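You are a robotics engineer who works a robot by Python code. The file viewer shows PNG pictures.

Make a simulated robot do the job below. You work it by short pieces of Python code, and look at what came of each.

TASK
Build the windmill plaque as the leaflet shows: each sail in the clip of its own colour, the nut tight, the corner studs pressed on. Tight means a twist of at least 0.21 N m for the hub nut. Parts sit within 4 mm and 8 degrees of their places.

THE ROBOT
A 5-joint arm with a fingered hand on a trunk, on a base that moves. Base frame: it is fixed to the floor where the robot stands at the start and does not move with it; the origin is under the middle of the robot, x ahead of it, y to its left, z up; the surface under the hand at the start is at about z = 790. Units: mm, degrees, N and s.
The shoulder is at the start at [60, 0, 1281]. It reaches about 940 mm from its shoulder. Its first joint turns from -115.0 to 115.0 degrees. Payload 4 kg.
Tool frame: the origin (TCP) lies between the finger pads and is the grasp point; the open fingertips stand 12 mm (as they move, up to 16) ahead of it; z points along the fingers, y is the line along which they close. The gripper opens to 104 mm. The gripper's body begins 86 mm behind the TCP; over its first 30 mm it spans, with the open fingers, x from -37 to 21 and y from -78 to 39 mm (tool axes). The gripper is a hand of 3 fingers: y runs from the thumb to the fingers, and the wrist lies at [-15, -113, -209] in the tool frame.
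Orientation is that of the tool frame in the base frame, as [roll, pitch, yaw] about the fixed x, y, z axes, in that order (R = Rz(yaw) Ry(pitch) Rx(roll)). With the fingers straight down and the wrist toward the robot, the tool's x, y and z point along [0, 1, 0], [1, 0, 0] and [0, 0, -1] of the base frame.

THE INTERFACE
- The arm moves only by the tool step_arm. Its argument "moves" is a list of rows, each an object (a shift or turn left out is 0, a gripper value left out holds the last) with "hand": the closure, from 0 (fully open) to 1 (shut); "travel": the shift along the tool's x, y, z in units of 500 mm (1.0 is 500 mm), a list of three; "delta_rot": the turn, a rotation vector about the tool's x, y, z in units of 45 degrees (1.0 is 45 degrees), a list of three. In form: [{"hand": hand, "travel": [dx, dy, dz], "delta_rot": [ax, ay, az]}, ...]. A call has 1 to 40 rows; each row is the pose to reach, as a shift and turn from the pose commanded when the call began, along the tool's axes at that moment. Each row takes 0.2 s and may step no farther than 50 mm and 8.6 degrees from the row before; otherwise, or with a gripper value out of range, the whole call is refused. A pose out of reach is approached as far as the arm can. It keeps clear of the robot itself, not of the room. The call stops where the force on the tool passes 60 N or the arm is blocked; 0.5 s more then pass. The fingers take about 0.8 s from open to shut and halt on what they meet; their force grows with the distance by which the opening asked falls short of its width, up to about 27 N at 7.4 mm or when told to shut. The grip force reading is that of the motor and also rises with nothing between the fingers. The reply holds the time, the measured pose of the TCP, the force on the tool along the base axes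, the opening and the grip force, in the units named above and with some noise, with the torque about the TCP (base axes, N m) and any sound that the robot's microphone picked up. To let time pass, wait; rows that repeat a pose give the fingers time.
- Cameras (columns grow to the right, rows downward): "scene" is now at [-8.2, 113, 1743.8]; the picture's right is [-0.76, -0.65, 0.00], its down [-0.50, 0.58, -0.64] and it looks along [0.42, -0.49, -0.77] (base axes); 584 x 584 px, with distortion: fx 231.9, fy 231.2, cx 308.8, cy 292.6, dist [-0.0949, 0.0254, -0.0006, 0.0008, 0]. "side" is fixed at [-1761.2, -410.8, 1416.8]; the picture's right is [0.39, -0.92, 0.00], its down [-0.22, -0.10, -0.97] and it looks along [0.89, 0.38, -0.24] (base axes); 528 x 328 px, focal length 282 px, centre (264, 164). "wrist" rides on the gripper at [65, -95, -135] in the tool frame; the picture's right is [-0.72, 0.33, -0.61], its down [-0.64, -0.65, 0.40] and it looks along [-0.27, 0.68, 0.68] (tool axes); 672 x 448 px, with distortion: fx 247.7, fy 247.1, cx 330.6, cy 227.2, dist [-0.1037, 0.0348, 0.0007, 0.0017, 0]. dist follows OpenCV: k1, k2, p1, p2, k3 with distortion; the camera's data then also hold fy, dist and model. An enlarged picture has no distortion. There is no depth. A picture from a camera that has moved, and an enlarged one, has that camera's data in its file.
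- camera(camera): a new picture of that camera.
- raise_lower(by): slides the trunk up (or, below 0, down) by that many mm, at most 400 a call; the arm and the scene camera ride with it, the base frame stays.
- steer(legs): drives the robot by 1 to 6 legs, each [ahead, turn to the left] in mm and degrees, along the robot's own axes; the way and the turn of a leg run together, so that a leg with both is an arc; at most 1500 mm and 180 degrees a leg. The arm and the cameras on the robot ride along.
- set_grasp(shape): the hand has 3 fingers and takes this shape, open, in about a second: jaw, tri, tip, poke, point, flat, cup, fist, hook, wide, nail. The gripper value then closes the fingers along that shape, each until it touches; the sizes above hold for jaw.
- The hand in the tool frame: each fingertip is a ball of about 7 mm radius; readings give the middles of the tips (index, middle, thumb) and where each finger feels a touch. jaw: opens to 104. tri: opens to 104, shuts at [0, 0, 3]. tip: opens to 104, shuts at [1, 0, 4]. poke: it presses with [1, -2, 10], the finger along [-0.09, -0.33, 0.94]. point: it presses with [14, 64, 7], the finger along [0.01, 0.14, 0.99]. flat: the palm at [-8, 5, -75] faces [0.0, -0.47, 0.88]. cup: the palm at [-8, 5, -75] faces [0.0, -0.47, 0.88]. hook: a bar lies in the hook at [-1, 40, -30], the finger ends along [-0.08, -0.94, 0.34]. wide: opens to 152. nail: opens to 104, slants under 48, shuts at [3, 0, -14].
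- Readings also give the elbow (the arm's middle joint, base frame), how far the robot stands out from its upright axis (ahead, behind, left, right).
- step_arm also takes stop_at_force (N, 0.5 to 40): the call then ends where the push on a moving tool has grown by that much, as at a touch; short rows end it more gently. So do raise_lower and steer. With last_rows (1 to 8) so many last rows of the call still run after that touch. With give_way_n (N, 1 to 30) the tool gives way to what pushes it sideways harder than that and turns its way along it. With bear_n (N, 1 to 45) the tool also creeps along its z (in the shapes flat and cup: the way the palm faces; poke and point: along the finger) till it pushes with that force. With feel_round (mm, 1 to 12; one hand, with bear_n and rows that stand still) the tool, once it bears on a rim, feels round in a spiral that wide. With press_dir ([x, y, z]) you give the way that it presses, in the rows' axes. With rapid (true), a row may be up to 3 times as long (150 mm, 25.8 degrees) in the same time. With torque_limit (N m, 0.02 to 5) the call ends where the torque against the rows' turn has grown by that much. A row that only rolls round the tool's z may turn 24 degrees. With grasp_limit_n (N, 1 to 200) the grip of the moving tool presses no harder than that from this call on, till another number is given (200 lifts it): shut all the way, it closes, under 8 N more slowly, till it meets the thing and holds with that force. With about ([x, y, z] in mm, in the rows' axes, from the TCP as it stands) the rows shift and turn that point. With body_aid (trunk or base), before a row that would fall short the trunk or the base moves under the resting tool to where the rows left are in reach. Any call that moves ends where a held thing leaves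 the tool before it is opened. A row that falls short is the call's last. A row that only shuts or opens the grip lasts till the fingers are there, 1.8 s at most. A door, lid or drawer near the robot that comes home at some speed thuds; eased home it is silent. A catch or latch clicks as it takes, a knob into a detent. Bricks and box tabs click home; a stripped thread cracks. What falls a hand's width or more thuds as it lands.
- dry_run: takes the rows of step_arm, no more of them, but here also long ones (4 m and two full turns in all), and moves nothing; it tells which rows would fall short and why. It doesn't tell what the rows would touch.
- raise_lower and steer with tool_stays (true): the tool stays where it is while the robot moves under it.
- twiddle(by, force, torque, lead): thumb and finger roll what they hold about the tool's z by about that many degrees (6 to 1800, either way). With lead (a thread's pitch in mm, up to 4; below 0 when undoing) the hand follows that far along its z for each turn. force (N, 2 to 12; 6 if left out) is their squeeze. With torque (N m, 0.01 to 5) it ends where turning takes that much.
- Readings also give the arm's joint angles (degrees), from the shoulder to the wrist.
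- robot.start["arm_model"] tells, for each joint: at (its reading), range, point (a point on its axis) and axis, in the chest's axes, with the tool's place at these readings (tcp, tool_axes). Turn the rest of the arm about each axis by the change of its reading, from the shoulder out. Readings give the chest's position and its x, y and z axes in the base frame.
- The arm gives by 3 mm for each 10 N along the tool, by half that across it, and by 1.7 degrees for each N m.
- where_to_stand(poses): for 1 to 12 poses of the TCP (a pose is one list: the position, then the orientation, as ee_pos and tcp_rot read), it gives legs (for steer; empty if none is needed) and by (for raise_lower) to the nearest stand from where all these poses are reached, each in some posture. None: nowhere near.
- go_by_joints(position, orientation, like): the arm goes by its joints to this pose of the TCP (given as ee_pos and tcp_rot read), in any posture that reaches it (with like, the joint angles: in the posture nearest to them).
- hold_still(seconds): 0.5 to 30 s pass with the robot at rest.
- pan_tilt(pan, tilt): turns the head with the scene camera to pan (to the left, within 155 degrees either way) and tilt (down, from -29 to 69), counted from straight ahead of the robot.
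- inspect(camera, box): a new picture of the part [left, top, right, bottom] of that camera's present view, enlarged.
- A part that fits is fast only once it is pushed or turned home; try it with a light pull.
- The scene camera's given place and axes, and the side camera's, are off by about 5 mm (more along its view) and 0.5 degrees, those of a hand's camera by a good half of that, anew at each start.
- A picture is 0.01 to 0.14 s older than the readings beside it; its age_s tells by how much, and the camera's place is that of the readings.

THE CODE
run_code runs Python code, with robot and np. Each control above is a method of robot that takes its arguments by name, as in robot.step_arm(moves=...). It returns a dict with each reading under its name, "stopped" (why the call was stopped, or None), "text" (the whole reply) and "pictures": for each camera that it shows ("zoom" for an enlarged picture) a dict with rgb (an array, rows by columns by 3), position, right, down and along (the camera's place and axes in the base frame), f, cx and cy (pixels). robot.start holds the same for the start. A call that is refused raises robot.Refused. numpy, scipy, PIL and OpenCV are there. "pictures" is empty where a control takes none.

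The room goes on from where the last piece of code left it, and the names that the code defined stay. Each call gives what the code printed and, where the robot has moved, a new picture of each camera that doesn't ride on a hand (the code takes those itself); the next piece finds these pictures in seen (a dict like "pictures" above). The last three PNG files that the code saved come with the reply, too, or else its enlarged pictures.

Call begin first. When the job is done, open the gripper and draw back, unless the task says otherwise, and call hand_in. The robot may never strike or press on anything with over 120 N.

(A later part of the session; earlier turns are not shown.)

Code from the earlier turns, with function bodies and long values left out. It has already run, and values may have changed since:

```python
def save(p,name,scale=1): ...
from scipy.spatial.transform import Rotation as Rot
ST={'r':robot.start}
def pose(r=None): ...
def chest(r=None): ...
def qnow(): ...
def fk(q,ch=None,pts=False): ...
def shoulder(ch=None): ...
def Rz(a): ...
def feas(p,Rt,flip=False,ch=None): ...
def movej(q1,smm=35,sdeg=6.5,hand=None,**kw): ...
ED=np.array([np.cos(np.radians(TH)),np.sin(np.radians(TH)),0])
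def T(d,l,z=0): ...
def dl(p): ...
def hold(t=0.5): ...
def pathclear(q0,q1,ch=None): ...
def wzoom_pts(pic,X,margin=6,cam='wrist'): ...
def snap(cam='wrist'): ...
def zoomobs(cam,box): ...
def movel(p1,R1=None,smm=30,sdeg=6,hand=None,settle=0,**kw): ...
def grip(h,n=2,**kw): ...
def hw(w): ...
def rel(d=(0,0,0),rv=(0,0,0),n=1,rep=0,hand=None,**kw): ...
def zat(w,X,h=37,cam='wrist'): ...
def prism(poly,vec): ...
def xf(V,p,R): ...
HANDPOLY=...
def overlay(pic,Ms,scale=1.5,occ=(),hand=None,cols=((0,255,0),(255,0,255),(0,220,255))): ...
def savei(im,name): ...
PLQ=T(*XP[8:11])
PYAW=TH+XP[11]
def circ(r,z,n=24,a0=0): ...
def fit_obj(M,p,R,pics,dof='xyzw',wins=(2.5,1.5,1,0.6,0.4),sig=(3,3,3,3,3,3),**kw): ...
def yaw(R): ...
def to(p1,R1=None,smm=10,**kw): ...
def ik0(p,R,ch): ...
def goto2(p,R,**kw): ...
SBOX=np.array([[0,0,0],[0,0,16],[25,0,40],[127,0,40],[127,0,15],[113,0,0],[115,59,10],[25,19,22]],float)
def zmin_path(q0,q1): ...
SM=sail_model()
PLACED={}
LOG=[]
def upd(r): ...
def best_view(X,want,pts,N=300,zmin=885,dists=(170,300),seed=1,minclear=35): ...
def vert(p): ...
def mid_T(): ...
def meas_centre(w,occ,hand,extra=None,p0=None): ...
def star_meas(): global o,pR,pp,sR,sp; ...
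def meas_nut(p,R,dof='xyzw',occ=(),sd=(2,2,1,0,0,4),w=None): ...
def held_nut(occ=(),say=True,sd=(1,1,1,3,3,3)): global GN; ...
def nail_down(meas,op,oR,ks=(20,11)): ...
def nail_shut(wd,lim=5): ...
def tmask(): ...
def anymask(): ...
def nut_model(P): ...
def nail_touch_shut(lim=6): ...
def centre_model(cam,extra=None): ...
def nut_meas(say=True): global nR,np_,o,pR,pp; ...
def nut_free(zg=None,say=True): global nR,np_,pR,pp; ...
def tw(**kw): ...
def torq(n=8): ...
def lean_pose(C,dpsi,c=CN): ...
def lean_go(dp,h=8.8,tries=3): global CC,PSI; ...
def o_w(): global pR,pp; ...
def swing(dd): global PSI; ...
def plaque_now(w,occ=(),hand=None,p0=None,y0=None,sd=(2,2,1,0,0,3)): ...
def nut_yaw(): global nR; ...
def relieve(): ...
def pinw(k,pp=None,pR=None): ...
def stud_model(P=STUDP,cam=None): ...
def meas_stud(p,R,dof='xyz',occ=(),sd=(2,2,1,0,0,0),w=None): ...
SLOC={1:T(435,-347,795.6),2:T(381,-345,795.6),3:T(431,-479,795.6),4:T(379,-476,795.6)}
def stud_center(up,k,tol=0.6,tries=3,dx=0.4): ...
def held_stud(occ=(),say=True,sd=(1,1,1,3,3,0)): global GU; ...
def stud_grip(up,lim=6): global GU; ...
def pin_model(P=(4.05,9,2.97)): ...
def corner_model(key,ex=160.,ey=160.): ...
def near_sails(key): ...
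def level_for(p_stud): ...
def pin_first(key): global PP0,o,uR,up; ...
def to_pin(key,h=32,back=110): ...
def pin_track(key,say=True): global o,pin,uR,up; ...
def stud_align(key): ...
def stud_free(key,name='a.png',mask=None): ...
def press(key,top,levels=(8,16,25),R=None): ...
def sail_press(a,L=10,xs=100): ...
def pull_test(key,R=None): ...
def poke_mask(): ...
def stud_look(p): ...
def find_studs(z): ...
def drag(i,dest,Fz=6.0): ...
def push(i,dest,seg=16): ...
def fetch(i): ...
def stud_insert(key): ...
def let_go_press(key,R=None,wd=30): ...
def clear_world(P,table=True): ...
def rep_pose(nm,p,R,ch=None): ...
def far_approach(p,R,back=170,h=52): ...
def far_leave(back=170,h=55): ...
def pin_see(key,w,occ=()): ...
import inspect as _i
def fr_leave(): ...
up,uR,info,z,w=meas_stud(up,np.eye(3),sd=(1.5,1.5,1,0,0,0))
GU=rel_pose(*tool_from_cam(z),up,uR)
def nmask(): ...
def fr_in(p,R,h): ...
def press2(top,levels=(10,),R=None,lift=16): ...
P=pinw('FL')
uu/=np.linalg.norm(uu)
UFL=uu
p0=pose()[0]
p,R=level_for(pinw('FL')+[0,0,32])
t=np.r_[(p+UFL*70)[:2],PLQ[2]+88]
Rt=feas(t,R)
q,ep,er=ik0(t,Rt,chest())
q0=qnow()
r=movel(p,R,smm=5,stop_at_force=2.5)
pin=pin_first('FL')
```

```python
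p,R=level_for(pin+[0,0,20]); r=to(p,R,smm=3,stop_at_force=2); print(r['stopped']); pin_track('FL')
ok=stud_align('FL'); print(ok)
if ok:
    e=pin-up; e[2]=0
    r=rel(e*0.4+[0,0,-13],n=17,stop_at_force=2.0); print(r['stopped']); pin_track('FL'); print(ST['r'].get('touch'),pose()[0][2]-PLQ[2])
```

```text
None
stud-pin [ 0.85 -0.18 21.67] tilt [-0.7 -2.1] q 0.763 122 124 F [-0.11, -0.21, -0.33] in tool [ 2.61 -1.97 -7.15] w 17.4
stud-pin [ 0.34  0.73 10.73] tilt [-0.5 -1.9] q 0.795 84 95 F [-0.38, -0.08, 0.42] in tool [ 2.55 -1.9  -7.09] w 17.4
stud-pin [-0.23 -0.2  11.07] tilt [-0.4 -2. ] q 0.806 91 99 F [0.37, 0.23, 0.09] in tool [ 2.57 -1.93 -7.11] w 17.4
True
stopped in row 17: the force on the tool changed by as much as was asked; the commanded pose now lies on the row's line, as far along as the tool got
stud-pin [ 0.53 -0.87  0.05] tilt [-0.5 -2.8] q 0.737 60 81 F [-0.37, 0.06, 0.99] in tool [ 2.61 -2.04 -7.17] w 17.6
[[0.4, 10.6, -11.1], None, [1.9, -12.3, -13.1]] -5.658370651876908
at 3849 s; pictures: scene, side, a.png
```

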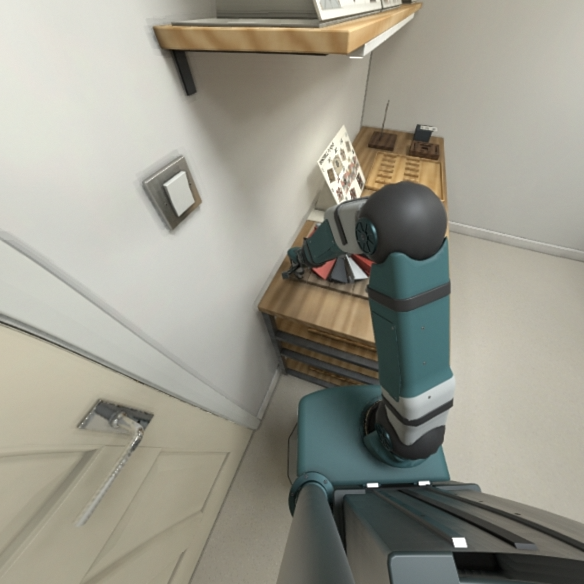

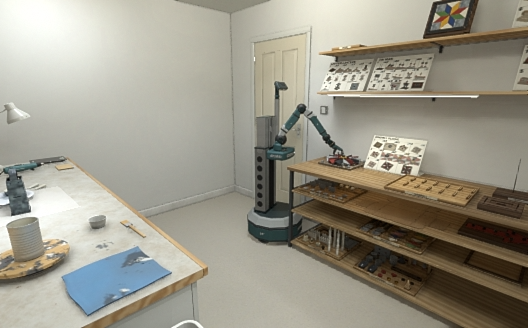

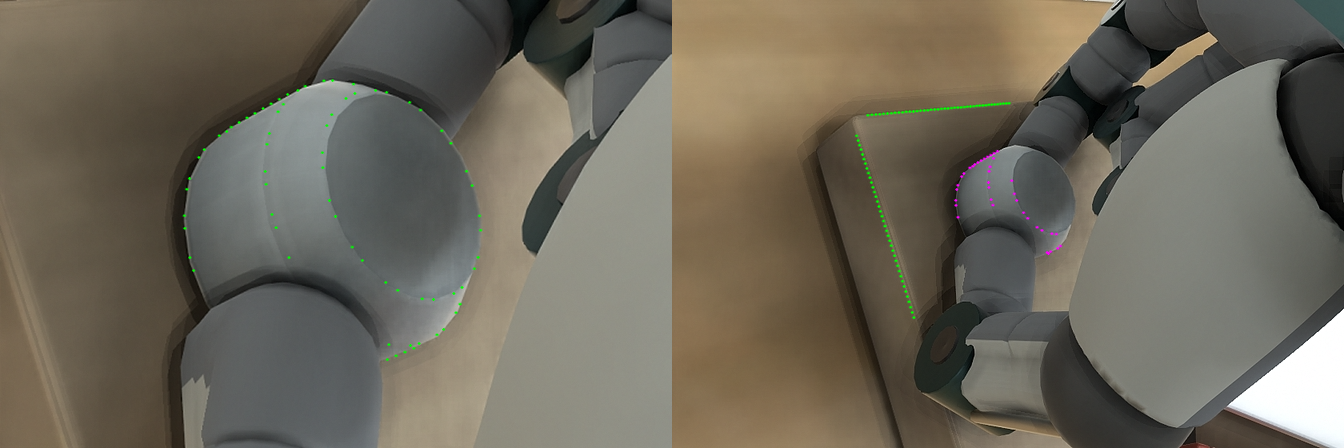

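```python
rel((0,0,0.8)); grip(hw(30),n=3); r=rel((0,0,35),n=7,stop_at_force=3); print(r['stopped'])
pin,s1,zb=stud_free('FL',name='c.png'); p,R=pose()
r=movel(np.r_[(p+UFL*70)[:2],PLQ[2]+88],R,smm=10,stop_at_force=3); assert not r['stopped']
upd(robot.set_grasp(shape='poke')); hold(1)
top=np.r_[pin[:2],PLQ[2]+14.8]; f=np.array(ST['r']['fingertips'][0]); R=vert(top); p=top+[0,0,7.5]-R@f; R=feas(p,R)
r=to(np.r_[p[:2],PLQ[2]+52],R,smm=8,stop_at_force=2.5); assert not r['stopped']
n0=len(LOG); press2(top,levels=(10,),R=R); print('sounds',[l[6] for l in LOG[n0:] if l[6]])
pin,s1,zb=stud_free('FL',mask=HANDPOLY)
```

```text
None
FL height on axis 0.01 0.778 free fit [ 0.04 -0.85 -1.05] 64 82 edges 139 165
off [ 1.81 -0.1  13.54]
SOUND 3868.4 ['heard: snap']
touch True [[3.2, 2.3, 10.2], None, None] [-0.08, 0.76, 1.48]
10 F [0.51, -0.77, 10.68] dz 0.8 [1.8, 0.8, 2.9] [[4.4, 2.7, 10.2], None, None] None
sounds [['heard: snap']]
FL height on axis -0.64 0.524 free fit [-0.38 -0.31 -0.89] 70 88 edges 118 118
at 3875 s; pictures: scene, side, c.png, b.png, a.png
```

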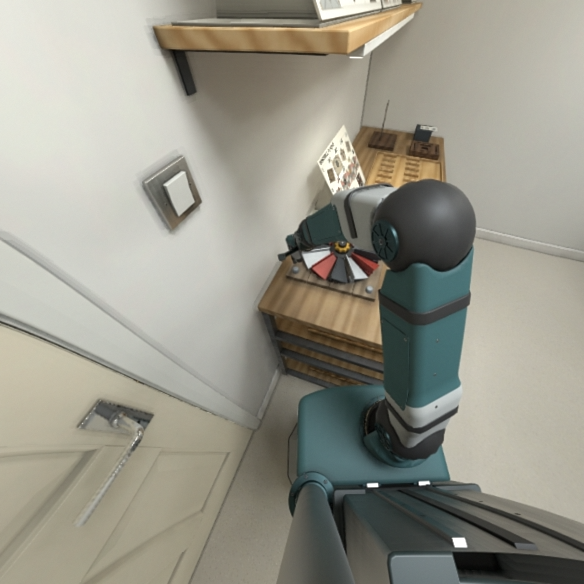

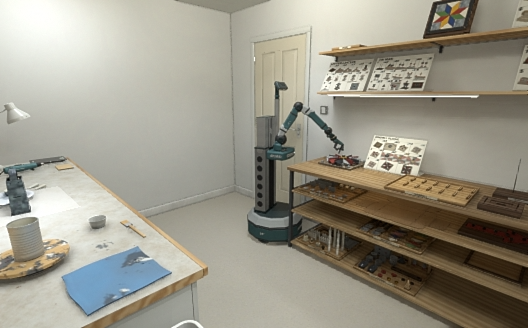

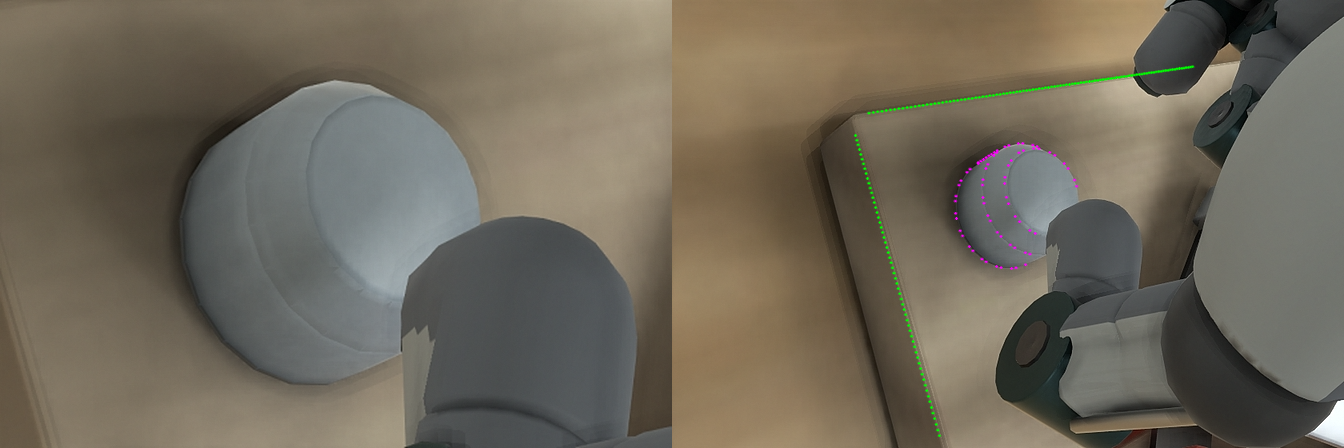

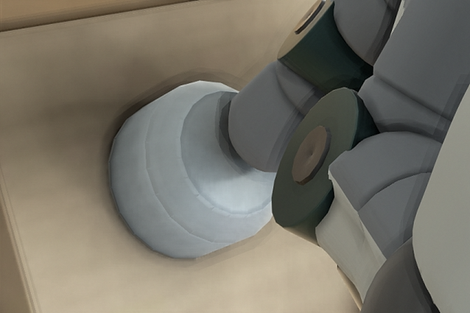

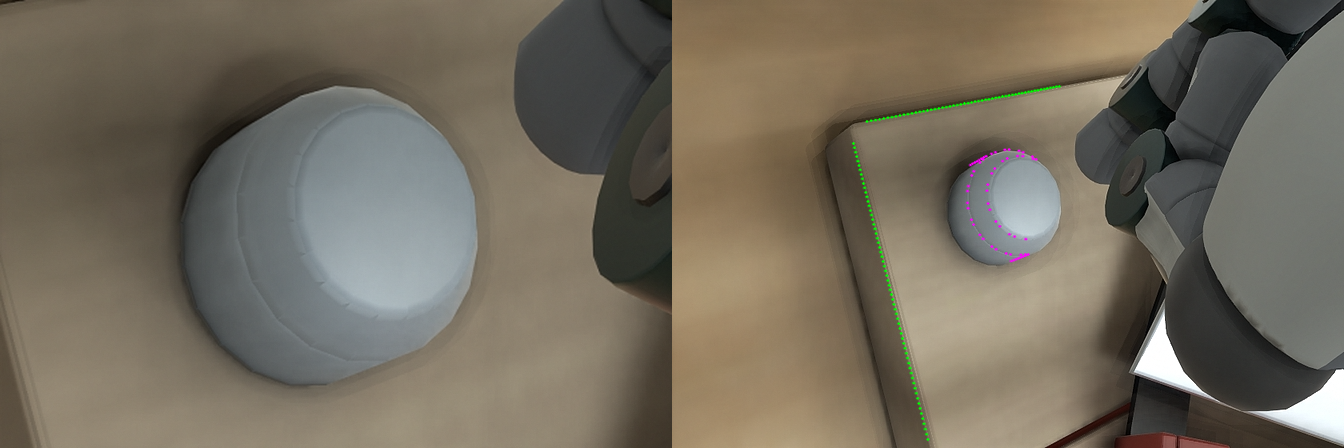

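```python
p,R=pose(); r=movel(np.r_[(p+UFL*70)[:2],PLQ[2]+120],R,smm=10,stop_at_force=3); assert not r['stopped']
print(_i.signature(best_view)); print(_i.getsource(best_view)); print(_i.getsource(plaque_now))
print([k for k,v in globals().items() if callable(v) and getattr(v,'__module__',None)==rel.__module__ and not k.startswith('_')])
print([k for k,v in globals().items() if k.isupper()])
s=snap('scene'); z=zat(s,PLQ+[0,0,20],h=50,cam='scene'); save(z,'a.png')
```

```text
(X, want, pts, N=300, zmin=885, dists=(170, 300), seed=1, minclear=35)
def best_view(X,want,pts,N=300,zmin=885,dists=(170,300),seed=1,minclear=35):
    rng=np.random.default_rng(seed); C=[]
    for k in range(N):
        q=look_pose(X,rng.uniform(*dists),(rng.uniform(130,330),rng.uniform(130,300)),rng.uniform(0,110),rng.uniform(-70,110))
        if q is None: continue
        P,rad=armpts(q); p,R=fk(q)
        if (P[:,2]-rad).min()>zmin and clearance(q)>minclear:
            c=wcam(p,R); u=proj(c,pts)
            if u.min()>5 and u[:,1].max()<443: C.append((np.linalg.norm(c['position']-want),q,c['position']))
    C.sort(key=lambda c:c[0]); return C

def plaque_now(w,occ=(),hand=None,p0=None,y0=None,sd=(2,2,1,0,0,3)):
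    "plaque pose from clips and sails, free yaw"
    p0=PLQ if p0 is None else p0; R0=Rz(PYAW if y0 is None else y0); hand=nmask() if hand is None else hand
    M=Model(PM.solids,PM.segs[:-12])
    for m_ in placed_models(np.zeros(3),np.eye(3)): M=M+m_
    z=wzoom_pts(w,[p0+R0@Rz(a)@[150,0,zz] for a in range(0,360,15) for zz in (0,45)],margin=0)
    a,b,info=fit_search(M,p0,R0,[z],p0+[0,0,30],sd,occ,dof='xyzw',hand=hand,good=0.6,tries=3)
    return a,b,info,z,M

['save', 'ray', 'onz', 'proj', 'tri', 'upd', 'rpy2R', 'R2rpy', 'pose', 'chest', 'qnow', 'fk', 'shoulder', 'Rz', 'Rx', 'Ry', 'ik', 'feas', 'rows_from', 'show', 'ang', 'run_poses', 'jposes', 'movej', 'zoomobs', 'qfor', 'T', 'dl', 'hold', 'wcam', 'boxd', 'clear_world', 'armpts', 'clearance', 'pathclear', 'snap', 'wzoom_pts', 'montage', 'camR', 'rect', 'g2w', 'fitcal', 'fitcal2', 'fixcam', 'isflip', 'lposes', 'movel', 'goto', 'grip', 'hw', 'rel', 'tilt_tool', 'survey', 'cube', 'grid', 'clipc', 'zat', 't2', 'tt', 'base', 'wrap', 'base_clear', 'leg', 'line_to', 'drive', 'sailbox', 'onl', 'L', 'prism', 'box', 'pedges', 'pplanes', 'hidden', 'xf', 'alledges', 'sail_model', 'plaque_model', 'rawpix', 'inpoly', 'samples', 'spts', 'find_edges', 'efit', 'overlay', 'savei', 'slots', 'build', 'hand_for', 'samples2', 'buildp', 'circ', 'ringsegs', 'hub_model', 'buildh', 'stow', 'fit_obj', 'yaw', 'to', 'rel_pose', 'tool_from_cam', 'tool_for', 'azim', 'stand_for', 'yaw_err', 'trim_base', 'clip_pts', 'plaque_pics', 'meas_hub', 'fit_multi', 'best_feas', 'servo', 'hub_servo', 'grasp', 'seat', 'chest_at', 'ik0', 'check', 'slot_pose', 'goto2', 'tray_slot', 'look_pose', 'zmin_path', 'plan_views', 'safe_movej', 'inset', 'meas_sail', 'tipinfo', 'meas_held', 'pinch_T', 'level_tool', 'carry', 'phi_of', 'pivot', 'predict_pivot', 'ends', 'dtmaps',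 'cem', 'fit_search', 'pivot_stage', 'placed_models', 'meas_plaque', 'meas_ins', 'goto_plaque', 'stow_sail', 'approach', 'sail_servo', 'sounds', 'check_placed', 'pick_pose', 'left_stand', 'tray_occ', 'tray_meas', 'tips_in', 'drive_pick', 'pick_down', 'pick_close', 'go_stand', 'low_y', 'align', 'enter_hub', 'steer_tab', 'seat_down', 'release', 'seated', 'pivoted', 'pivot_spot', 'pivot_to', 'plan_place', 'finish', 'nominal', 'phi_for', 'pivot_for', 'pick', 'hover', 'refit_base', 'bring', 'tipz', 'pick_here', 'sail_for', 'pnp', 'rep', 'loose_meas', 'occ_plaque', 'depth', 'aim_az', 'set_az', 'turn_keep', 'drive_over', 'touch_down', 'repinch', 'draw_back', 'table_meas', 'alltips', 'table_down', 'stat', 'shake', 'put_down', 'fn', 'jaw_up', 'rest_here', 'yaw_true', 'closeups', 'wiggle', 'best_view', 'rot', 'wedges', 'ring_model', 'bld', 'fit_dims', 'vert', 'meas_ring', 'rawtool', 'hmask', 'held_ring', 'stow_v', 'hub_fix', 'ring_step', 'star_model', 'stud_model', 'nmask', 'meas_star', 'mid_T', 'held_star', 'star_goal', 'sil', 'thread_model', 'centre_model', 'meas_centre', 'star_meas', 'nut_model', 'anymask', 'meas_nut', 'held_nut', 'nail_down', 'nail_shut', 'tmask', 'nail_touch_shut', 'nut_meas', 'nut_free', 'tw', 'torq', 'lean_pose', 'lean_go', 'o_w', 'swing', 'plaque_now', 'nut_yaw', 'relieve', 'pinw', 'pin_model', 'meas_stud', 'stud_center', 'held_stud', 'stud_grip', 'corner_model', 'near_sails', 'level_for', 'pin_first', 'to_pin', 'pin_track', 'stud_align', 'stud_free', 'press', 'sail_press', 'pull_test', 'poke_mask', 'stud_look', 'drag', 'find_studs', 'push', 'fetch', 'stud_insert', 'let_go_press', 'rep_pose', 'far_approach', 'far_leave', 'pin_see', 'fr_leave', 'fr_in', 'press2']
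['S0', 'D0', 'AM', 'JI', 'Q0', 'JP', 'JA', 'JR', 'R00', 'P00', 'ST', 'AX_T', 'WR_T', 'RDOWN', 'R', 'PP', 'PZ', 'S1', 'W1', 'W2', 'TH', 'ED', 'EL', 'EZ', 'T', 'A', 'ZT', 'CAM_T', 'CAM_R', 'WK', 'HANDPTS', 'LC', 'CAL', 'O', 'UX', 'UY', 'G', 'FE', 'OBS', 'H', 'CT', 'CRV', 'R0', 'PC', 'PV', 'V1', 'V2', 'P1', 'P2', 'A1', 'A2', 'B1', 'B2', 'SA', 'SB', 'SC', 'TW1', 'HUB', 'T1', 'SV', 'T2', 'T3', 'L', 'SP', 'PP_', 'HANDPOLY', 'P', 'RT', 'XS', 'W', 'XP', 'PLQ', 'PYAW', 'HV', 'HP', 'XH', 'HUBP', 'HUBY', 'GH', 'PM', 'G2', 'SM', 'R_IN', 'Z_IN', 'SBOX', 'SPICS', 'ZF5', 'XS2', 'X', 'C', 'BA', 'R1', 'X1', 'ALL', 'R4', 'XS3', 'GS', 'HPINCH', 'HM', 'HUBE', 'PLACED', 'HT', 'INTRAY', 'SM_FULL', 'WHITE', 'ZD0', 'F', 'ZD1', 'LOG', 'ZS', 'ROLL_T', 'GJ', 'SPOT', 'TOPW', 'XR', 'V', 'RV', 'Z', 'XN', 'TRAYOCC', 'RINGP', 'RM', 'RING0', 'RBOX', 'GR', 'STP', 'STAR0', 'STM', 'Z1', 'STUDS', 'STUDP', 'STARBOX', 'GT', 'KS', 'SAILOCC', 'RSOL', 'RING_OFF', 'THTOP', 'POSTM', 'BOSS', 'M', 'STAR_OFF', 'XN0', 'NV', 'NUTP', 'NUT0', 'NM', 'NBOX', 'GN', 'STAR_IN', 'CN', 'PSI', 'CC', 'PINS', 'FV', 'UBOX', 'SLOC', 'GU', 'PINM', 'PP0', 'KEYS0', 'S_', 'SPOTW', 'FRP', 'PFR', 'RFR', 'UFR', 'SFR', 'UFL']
at 3879 s; pictures: scene, side, a.png
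```

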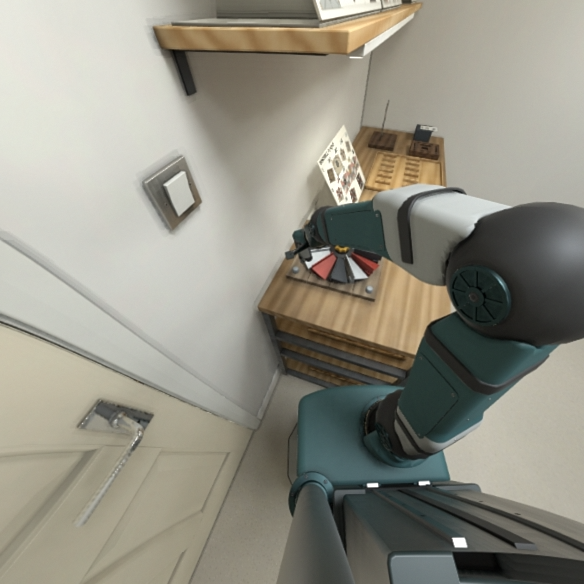

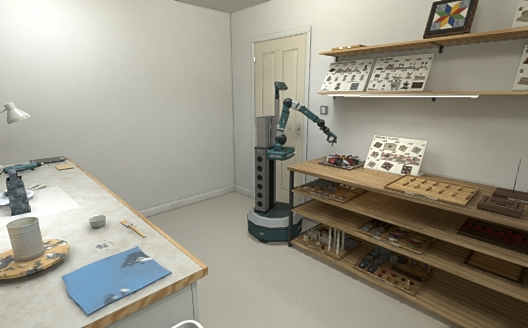

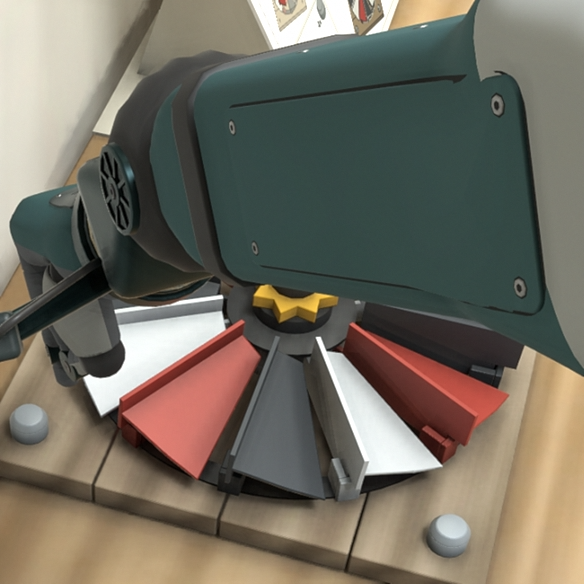

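```python
print(PLACED)
pts=np.array([PLQ+Rz(PYAW)@[sx*160,sy*160,0] for sx in(-1,1) for sy in(-1,1)])
Cv=best_view(PLQ+[0,0,30],PLQ+[0,0,300]-ED*60,pts,N=500,zmin=915,dists=(260,340),minclear=45)
for c in Cv[:5]: print(round(c[0]),c[1].round(),dl(c[2]).round(),round(pathclear(qnow(),c[1])),zmin_path(qnow(),c[1]) if 'zmin_path' in globals() else '')
save(snap(),'a.png')
```

```text
{90: (array([ 0. , 22.8,  8.2]), array([[ 0.  , -1.  , -0.03],
       [ 1.  ,  0.  ,  0.  ],
       [ 0.  , -0.03,  1.  ]])), 0: (array([22.8,  0. ,  8.2]), array([[ 1.  ,  0.  ,  0.  ],
       [ 0.  ,  1.  ,  0.03],
       [ 0.  , -0.03,  1.  ]])), 270: (array([ -0. , -22.8,   8.2]), array([[-0.  ,  1.  ,  0.03],
       [-1.  , -0.  , -0.  ],
       [ 0.  , -0.03,  1.  ]])), 180: (array([-22.8,   0. ,   8.2]), array([[-1.  , -0.  , -0.  ],
       [ 0.  , -1.  , -0.03],
       [ 0.  , -0.03,  1.  ]])), 30: (array([19.75, 11.4 ,  8.2 ]), array([[ 0.87, -0.5 , -0.02],
       [ 0.5 ,  0.87,  0.03],
       [ 0.  , -0.03,  1.  ]])), 120: (array([-11.4 ,  19.75,   8.2 ]), array([[-0.5 , -0.87, -0.03],
       [ 0.87, -0.5 , -0.02],
       [ 0.  , -0.03,  1.  ]])), 300: (array([ 11.4 , -19.75,   8.2 ]), array([[ 0.5 ,  0.87,  0.03],
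       [-0.87,  0.5 ,  0.02],
       [ 0.  , -0.03,  1.  ]])), 210: (array([-19.75, -11.4 ,   8.2 ]), array([[-0.87,  0.5 ,  0.02],
       [-0.5 , -0.87, -0.03],
       [ 0.  , -0.03,  1.  ]])), 60: (array([11.4 , 19.75,  8.2 ]), array([[ 0.5 , -0.87, -0.03],
       [ 0.87,  0.5 ,  0.02],
       [ 0.  , -0.03,  1.  ]])), 150: (array([-19.75,  11.4 ,   8.2 ]), array([[-0.87, -0.5 , -0.02],
       [ 0.5 , -0.87, -0.03],
       [ 0.  , -0.03,  1.  ]])), 330: (array([ 19.75, -11.4 ,   8.2 ]), array([[ 0.87,  0.5 ,  0.02],
       [-0.5 ,  0.87,  0.03],
       [ 0.  , -0.03,  1.  ]])), 240: (array([-11.4 , -19.75,   8.2 ]), array([[-0.5 ,  0.87,  0.03],
       [-0.87, -0.5 , -0.02],
       [ 0.  , -0.03,  1.  ]]))}
46 [10. 30. 75. 73. 43.] [ 673.  183. 1141.] 61 916.8741076093589
50 [  1.  11. 104.  45. 101.] [ 688.  241. 1152.] 61 917.8722298428419
53 [  4.  41.  53.  82. -25.] [ 704.  235. 1155.] 56 917.8722298428419
53 [  5.  42.  51.  84. -15.] [ 709.  222. 1158.] 56 917.8722298428419
54 [ 9. 19. 87. 70. 54.] [ 674.  225. 1161.] 61 917.8722298428419
at 3879 s; pictures: a.png
```

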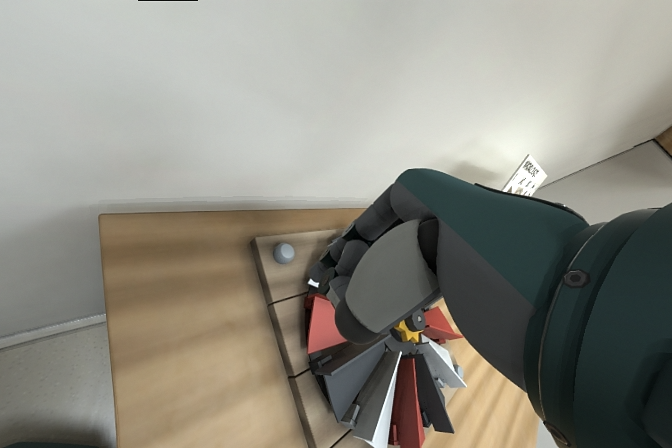

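```python
r=movej(Cv[0][1],smm=25,sdeg=5); print(r['stopped']); hold(1)
w=snap(); a_,b_,info,z,M=plaque_now(w,hand=HANDPOLY); print(dl(a_),yaw(b_),PYAW,info['q'])
z2=wzoom_pts(w,np.vstack([pts,pts+[0,0,20]]),margin=4)
save(z2,'a.png',1.6); savei(overlay(z,M.at(a_,b_),1.6,(),HANDPOLY),'b.png'); save(w,'c.png')
```

```text
None
[747.24 214.33 809.65] -22.62292499198747 -22.65157253470905 0.426
at 3884 s; pictures: scene, side, a.png, b.png, c.png
```

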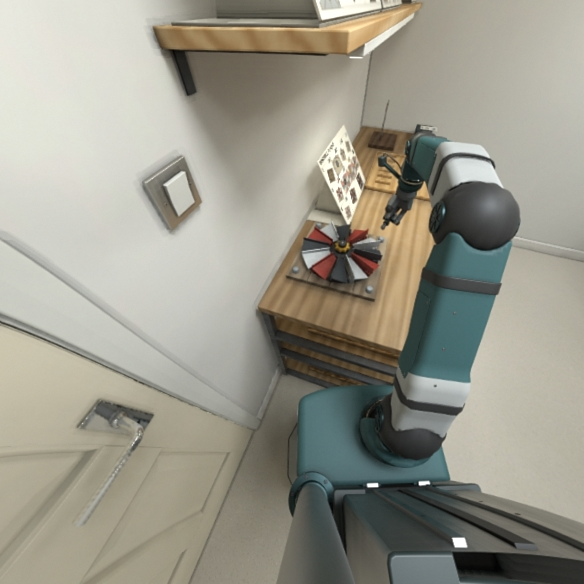

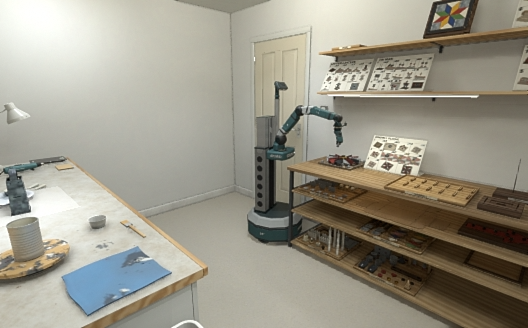

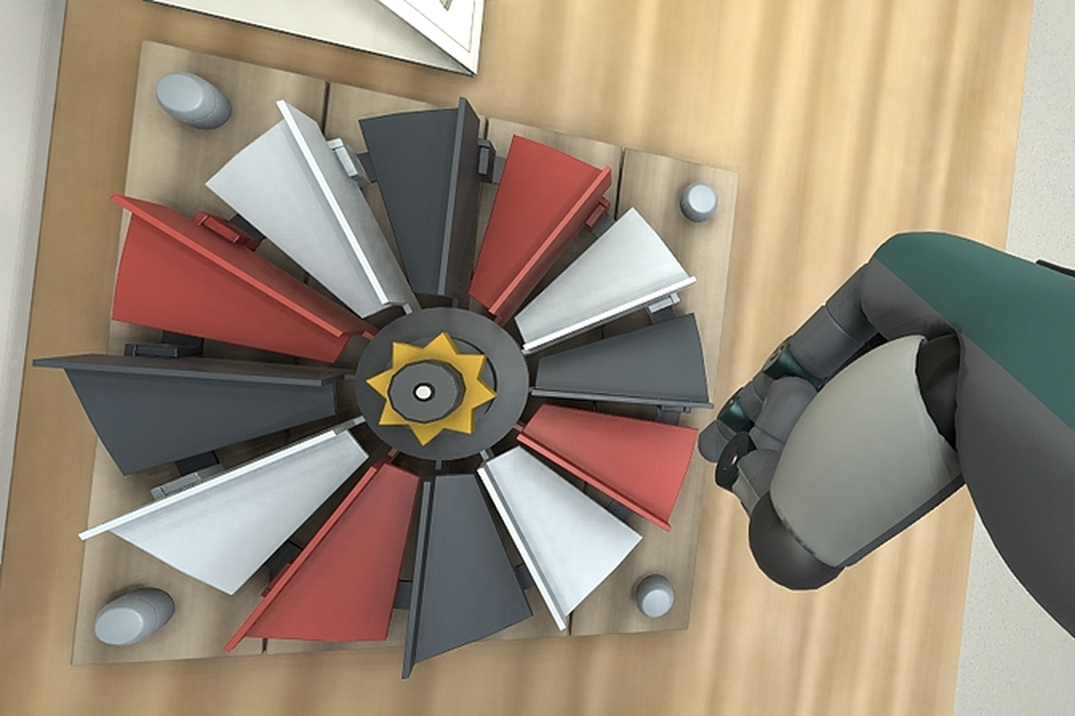

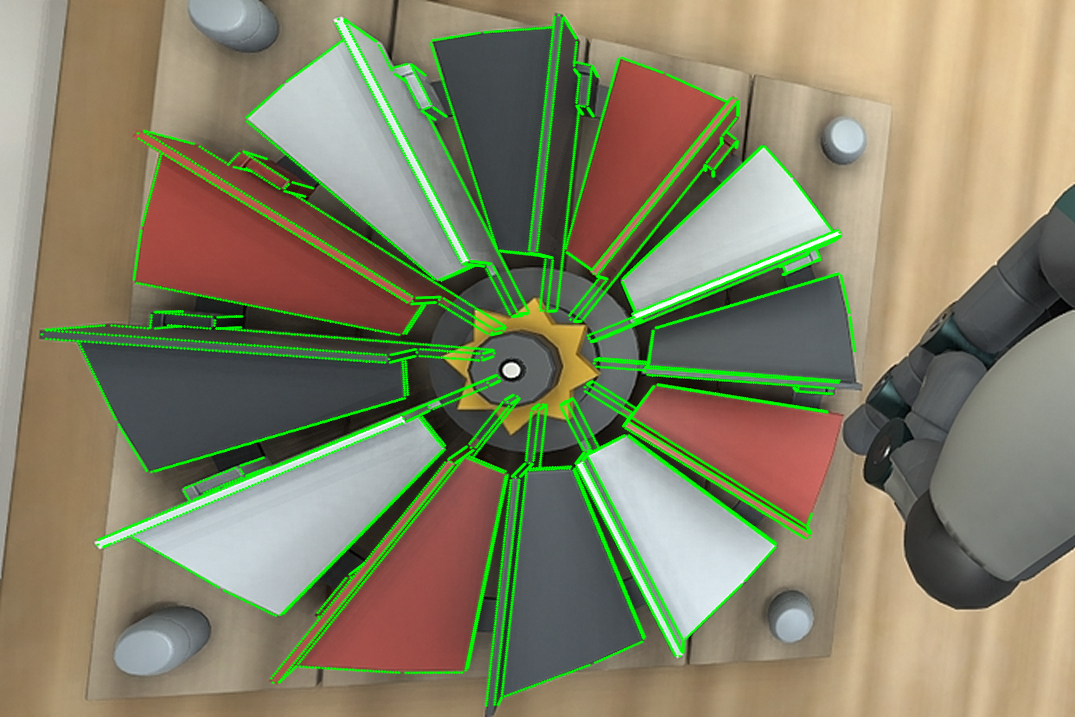

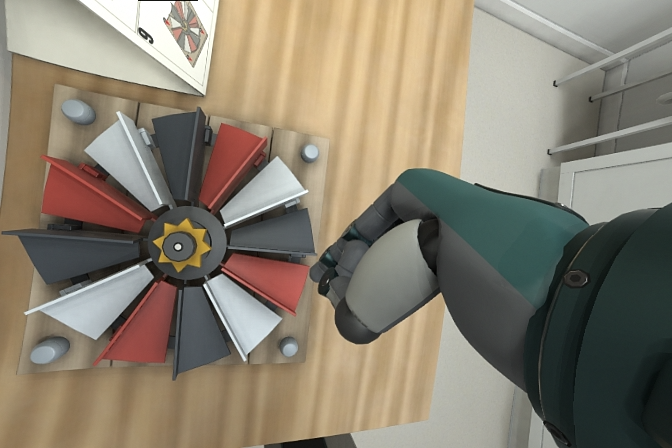

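```python
for ang_,v in sorted(PLACED.items()):
    p0=a_+b_@v[0]; R0_=b_@v[1]
    occ=[s for k,vv in PLACED.items() if k!=ang_ for s in SM.at(a_+b_@vv[0],b_@vv[1]).solids]+[prism(circ(45,0),[0,0,60])+a_] 
    zz=wzoom_pts(w,xf(SBOX,p0,R0_),margin=4)
    try:
        p1,R1_,i1=fit_obj(SM,p0,R0_,[zz],dof='xyw',wins=(2.5,1.5,1,0.7),occ=occ,hand=HANDPOLY,step=1.5)
        c0=p0+R0_@[65,0,20]; c1=p1+R1_@[65,0,20]
        print(ang_,'shift',(R0_.T@(c1-c0)).round(1),'turn',round(np.degrees(Rot.from_matrix(R1_@R0_.T).magnitude()),1),i1['inl'],i1['N'])
    except Exception as e: print(ang_,'err',e)
s=snap('side'); zl=wzoom_pts(s,np.array([T(761,27,793),T(913,27,1052),T(761,-415,793),T(913,-415,1052)]),margin=2,cam='side'); save(zl,'a.png',2)
s2=snap('scene'); zt=zoomobs('scene',[290,110,460,310]); save(zt,'b.png',1.5)
```

```text
0 shift [0.5 0.1 0. ] turn 0.2 167 359
30 shift [0.1 0.3 0. ] turn 0.1 221 362
60 shift [0.5 0.3 0. ] turn 0.2 272 363
90 shift [0.7 0.2 0. ] turn 0.3 234 377
120 shift [0.2 0.2 0. ] turn 0.2 265 412
150 shift [0.5 0.  0. ] turn 0.2 253 381
180 shift [-0.6 -0.2 -0. ] turn 0.2 183 362
210 shift [ 0.  -0.2 -0. ] turn 0.3 299 425
240 shift [-0.1 -0.2 -0. ] turn 0.2 204 359
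270 shift [ 0.4 -0.1 -0. ] turn 0.2 191 375
300 shift [0.2 0.1 0. ] turn 0.1 192 322
330 shift [0.2 0.2 0. ] turn 0.1 230 308
at 3884 s; pictures: a.png, b.png
```

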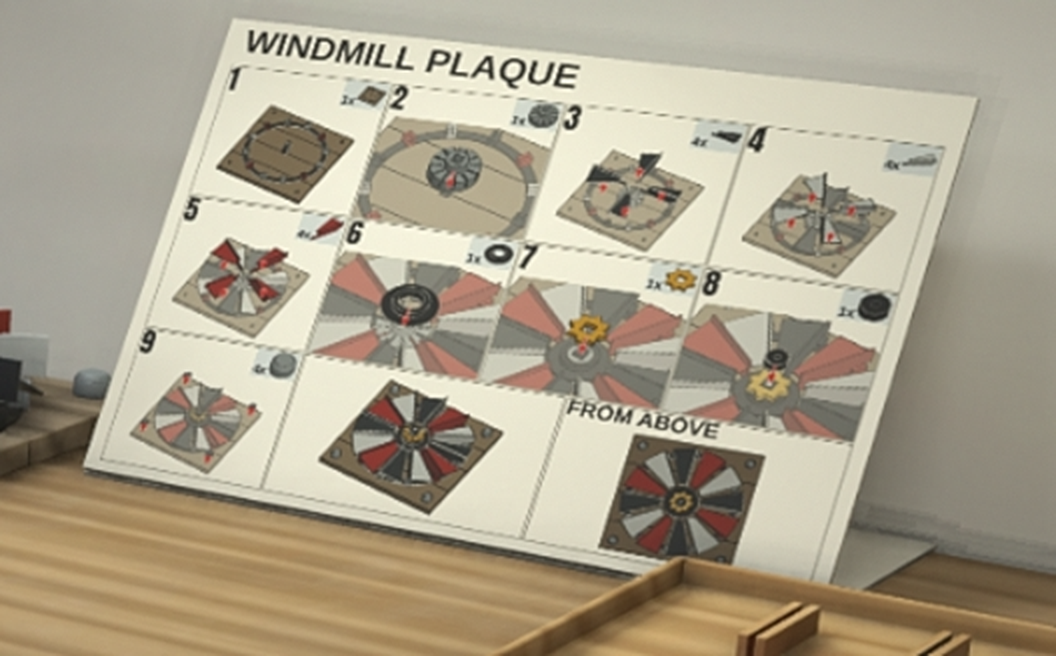

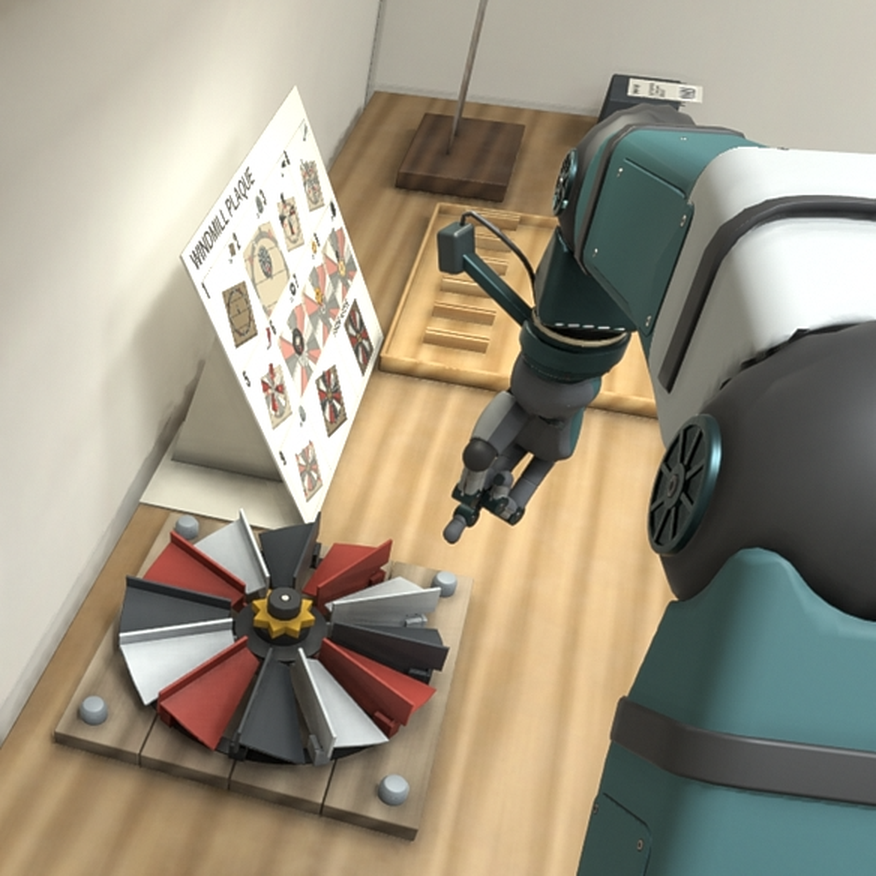

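```python
upd(robot.set_grasp(shape='jaw')); grip(0.0,n=3,grasp_limit_n=200)
t=T(380,330,1060); r=goto2(t,vert(t),minclear=40,smm=25,sdeg=5); print(r['stopped']); hold(3)
print(ST['r']['width'],ST['r']['mean force'],ST['r'].get('touch'),dl(pose()[0]))
zt=zoomobs('scene',[280,110,470,320]); save(zt,'b.png',1.6)
print([ (l[0],l[6]) for l in LOG if l[6]])
```

```text
None
98.0 [-0.06, 0.08, -0.05] None [ 379.22  328.59 1060.3 ]
[(3144.1, ['heard: snap']), (3421.1, ['heard: snap']), (3788.8, ['heard: snap']), (3868.4, ['heard: snap'])]
at 3893 s; pictures: scene, side, b.png
```

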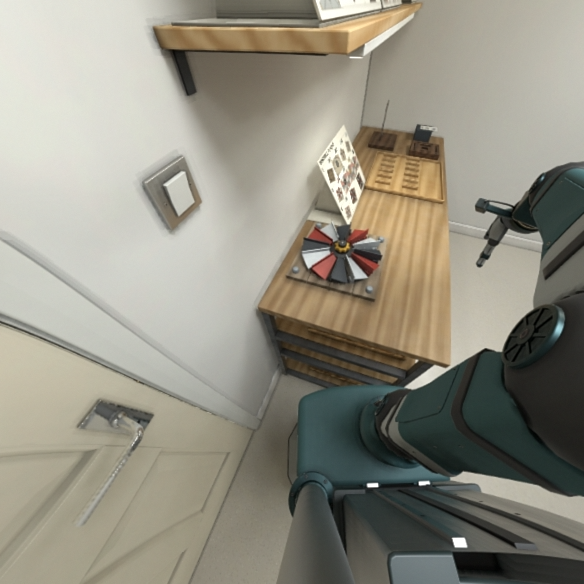

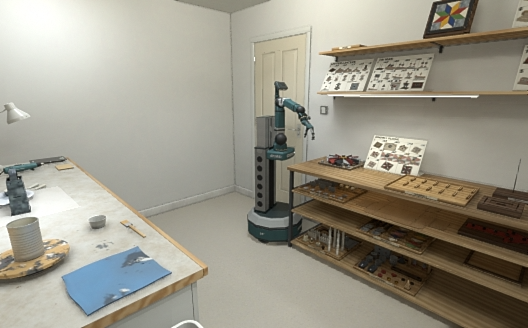

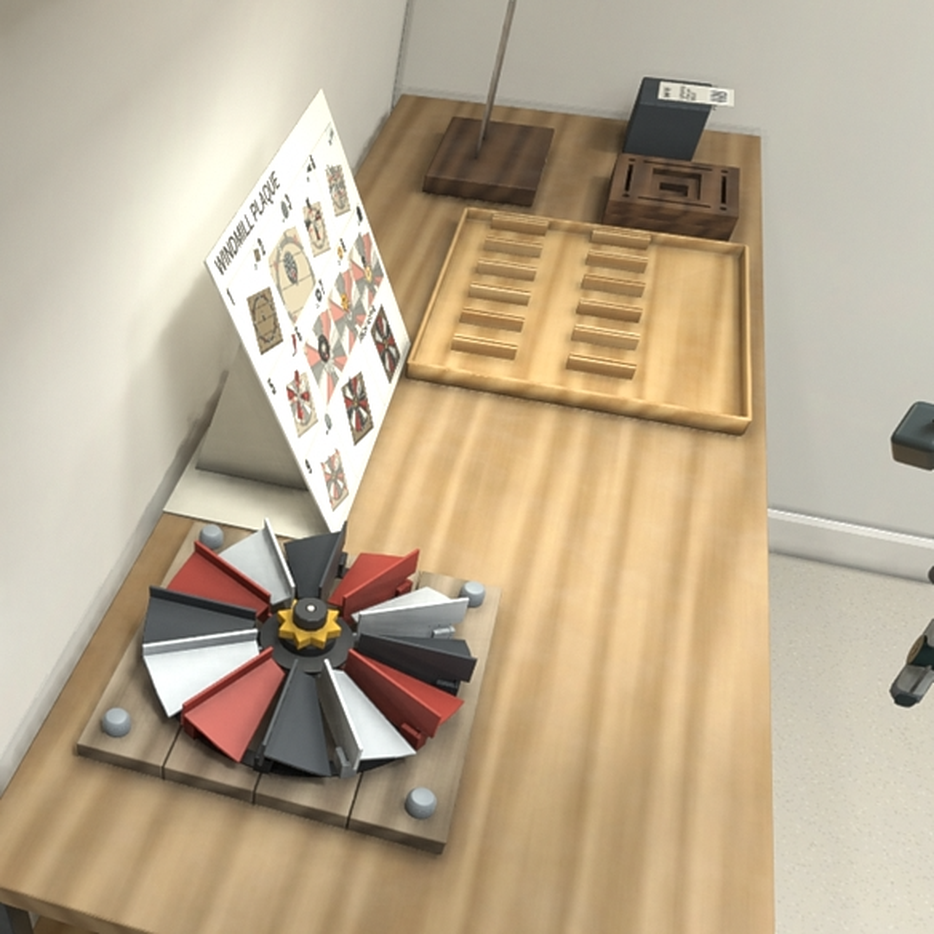

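Request:
hand_in()

```text
Handed in.
```

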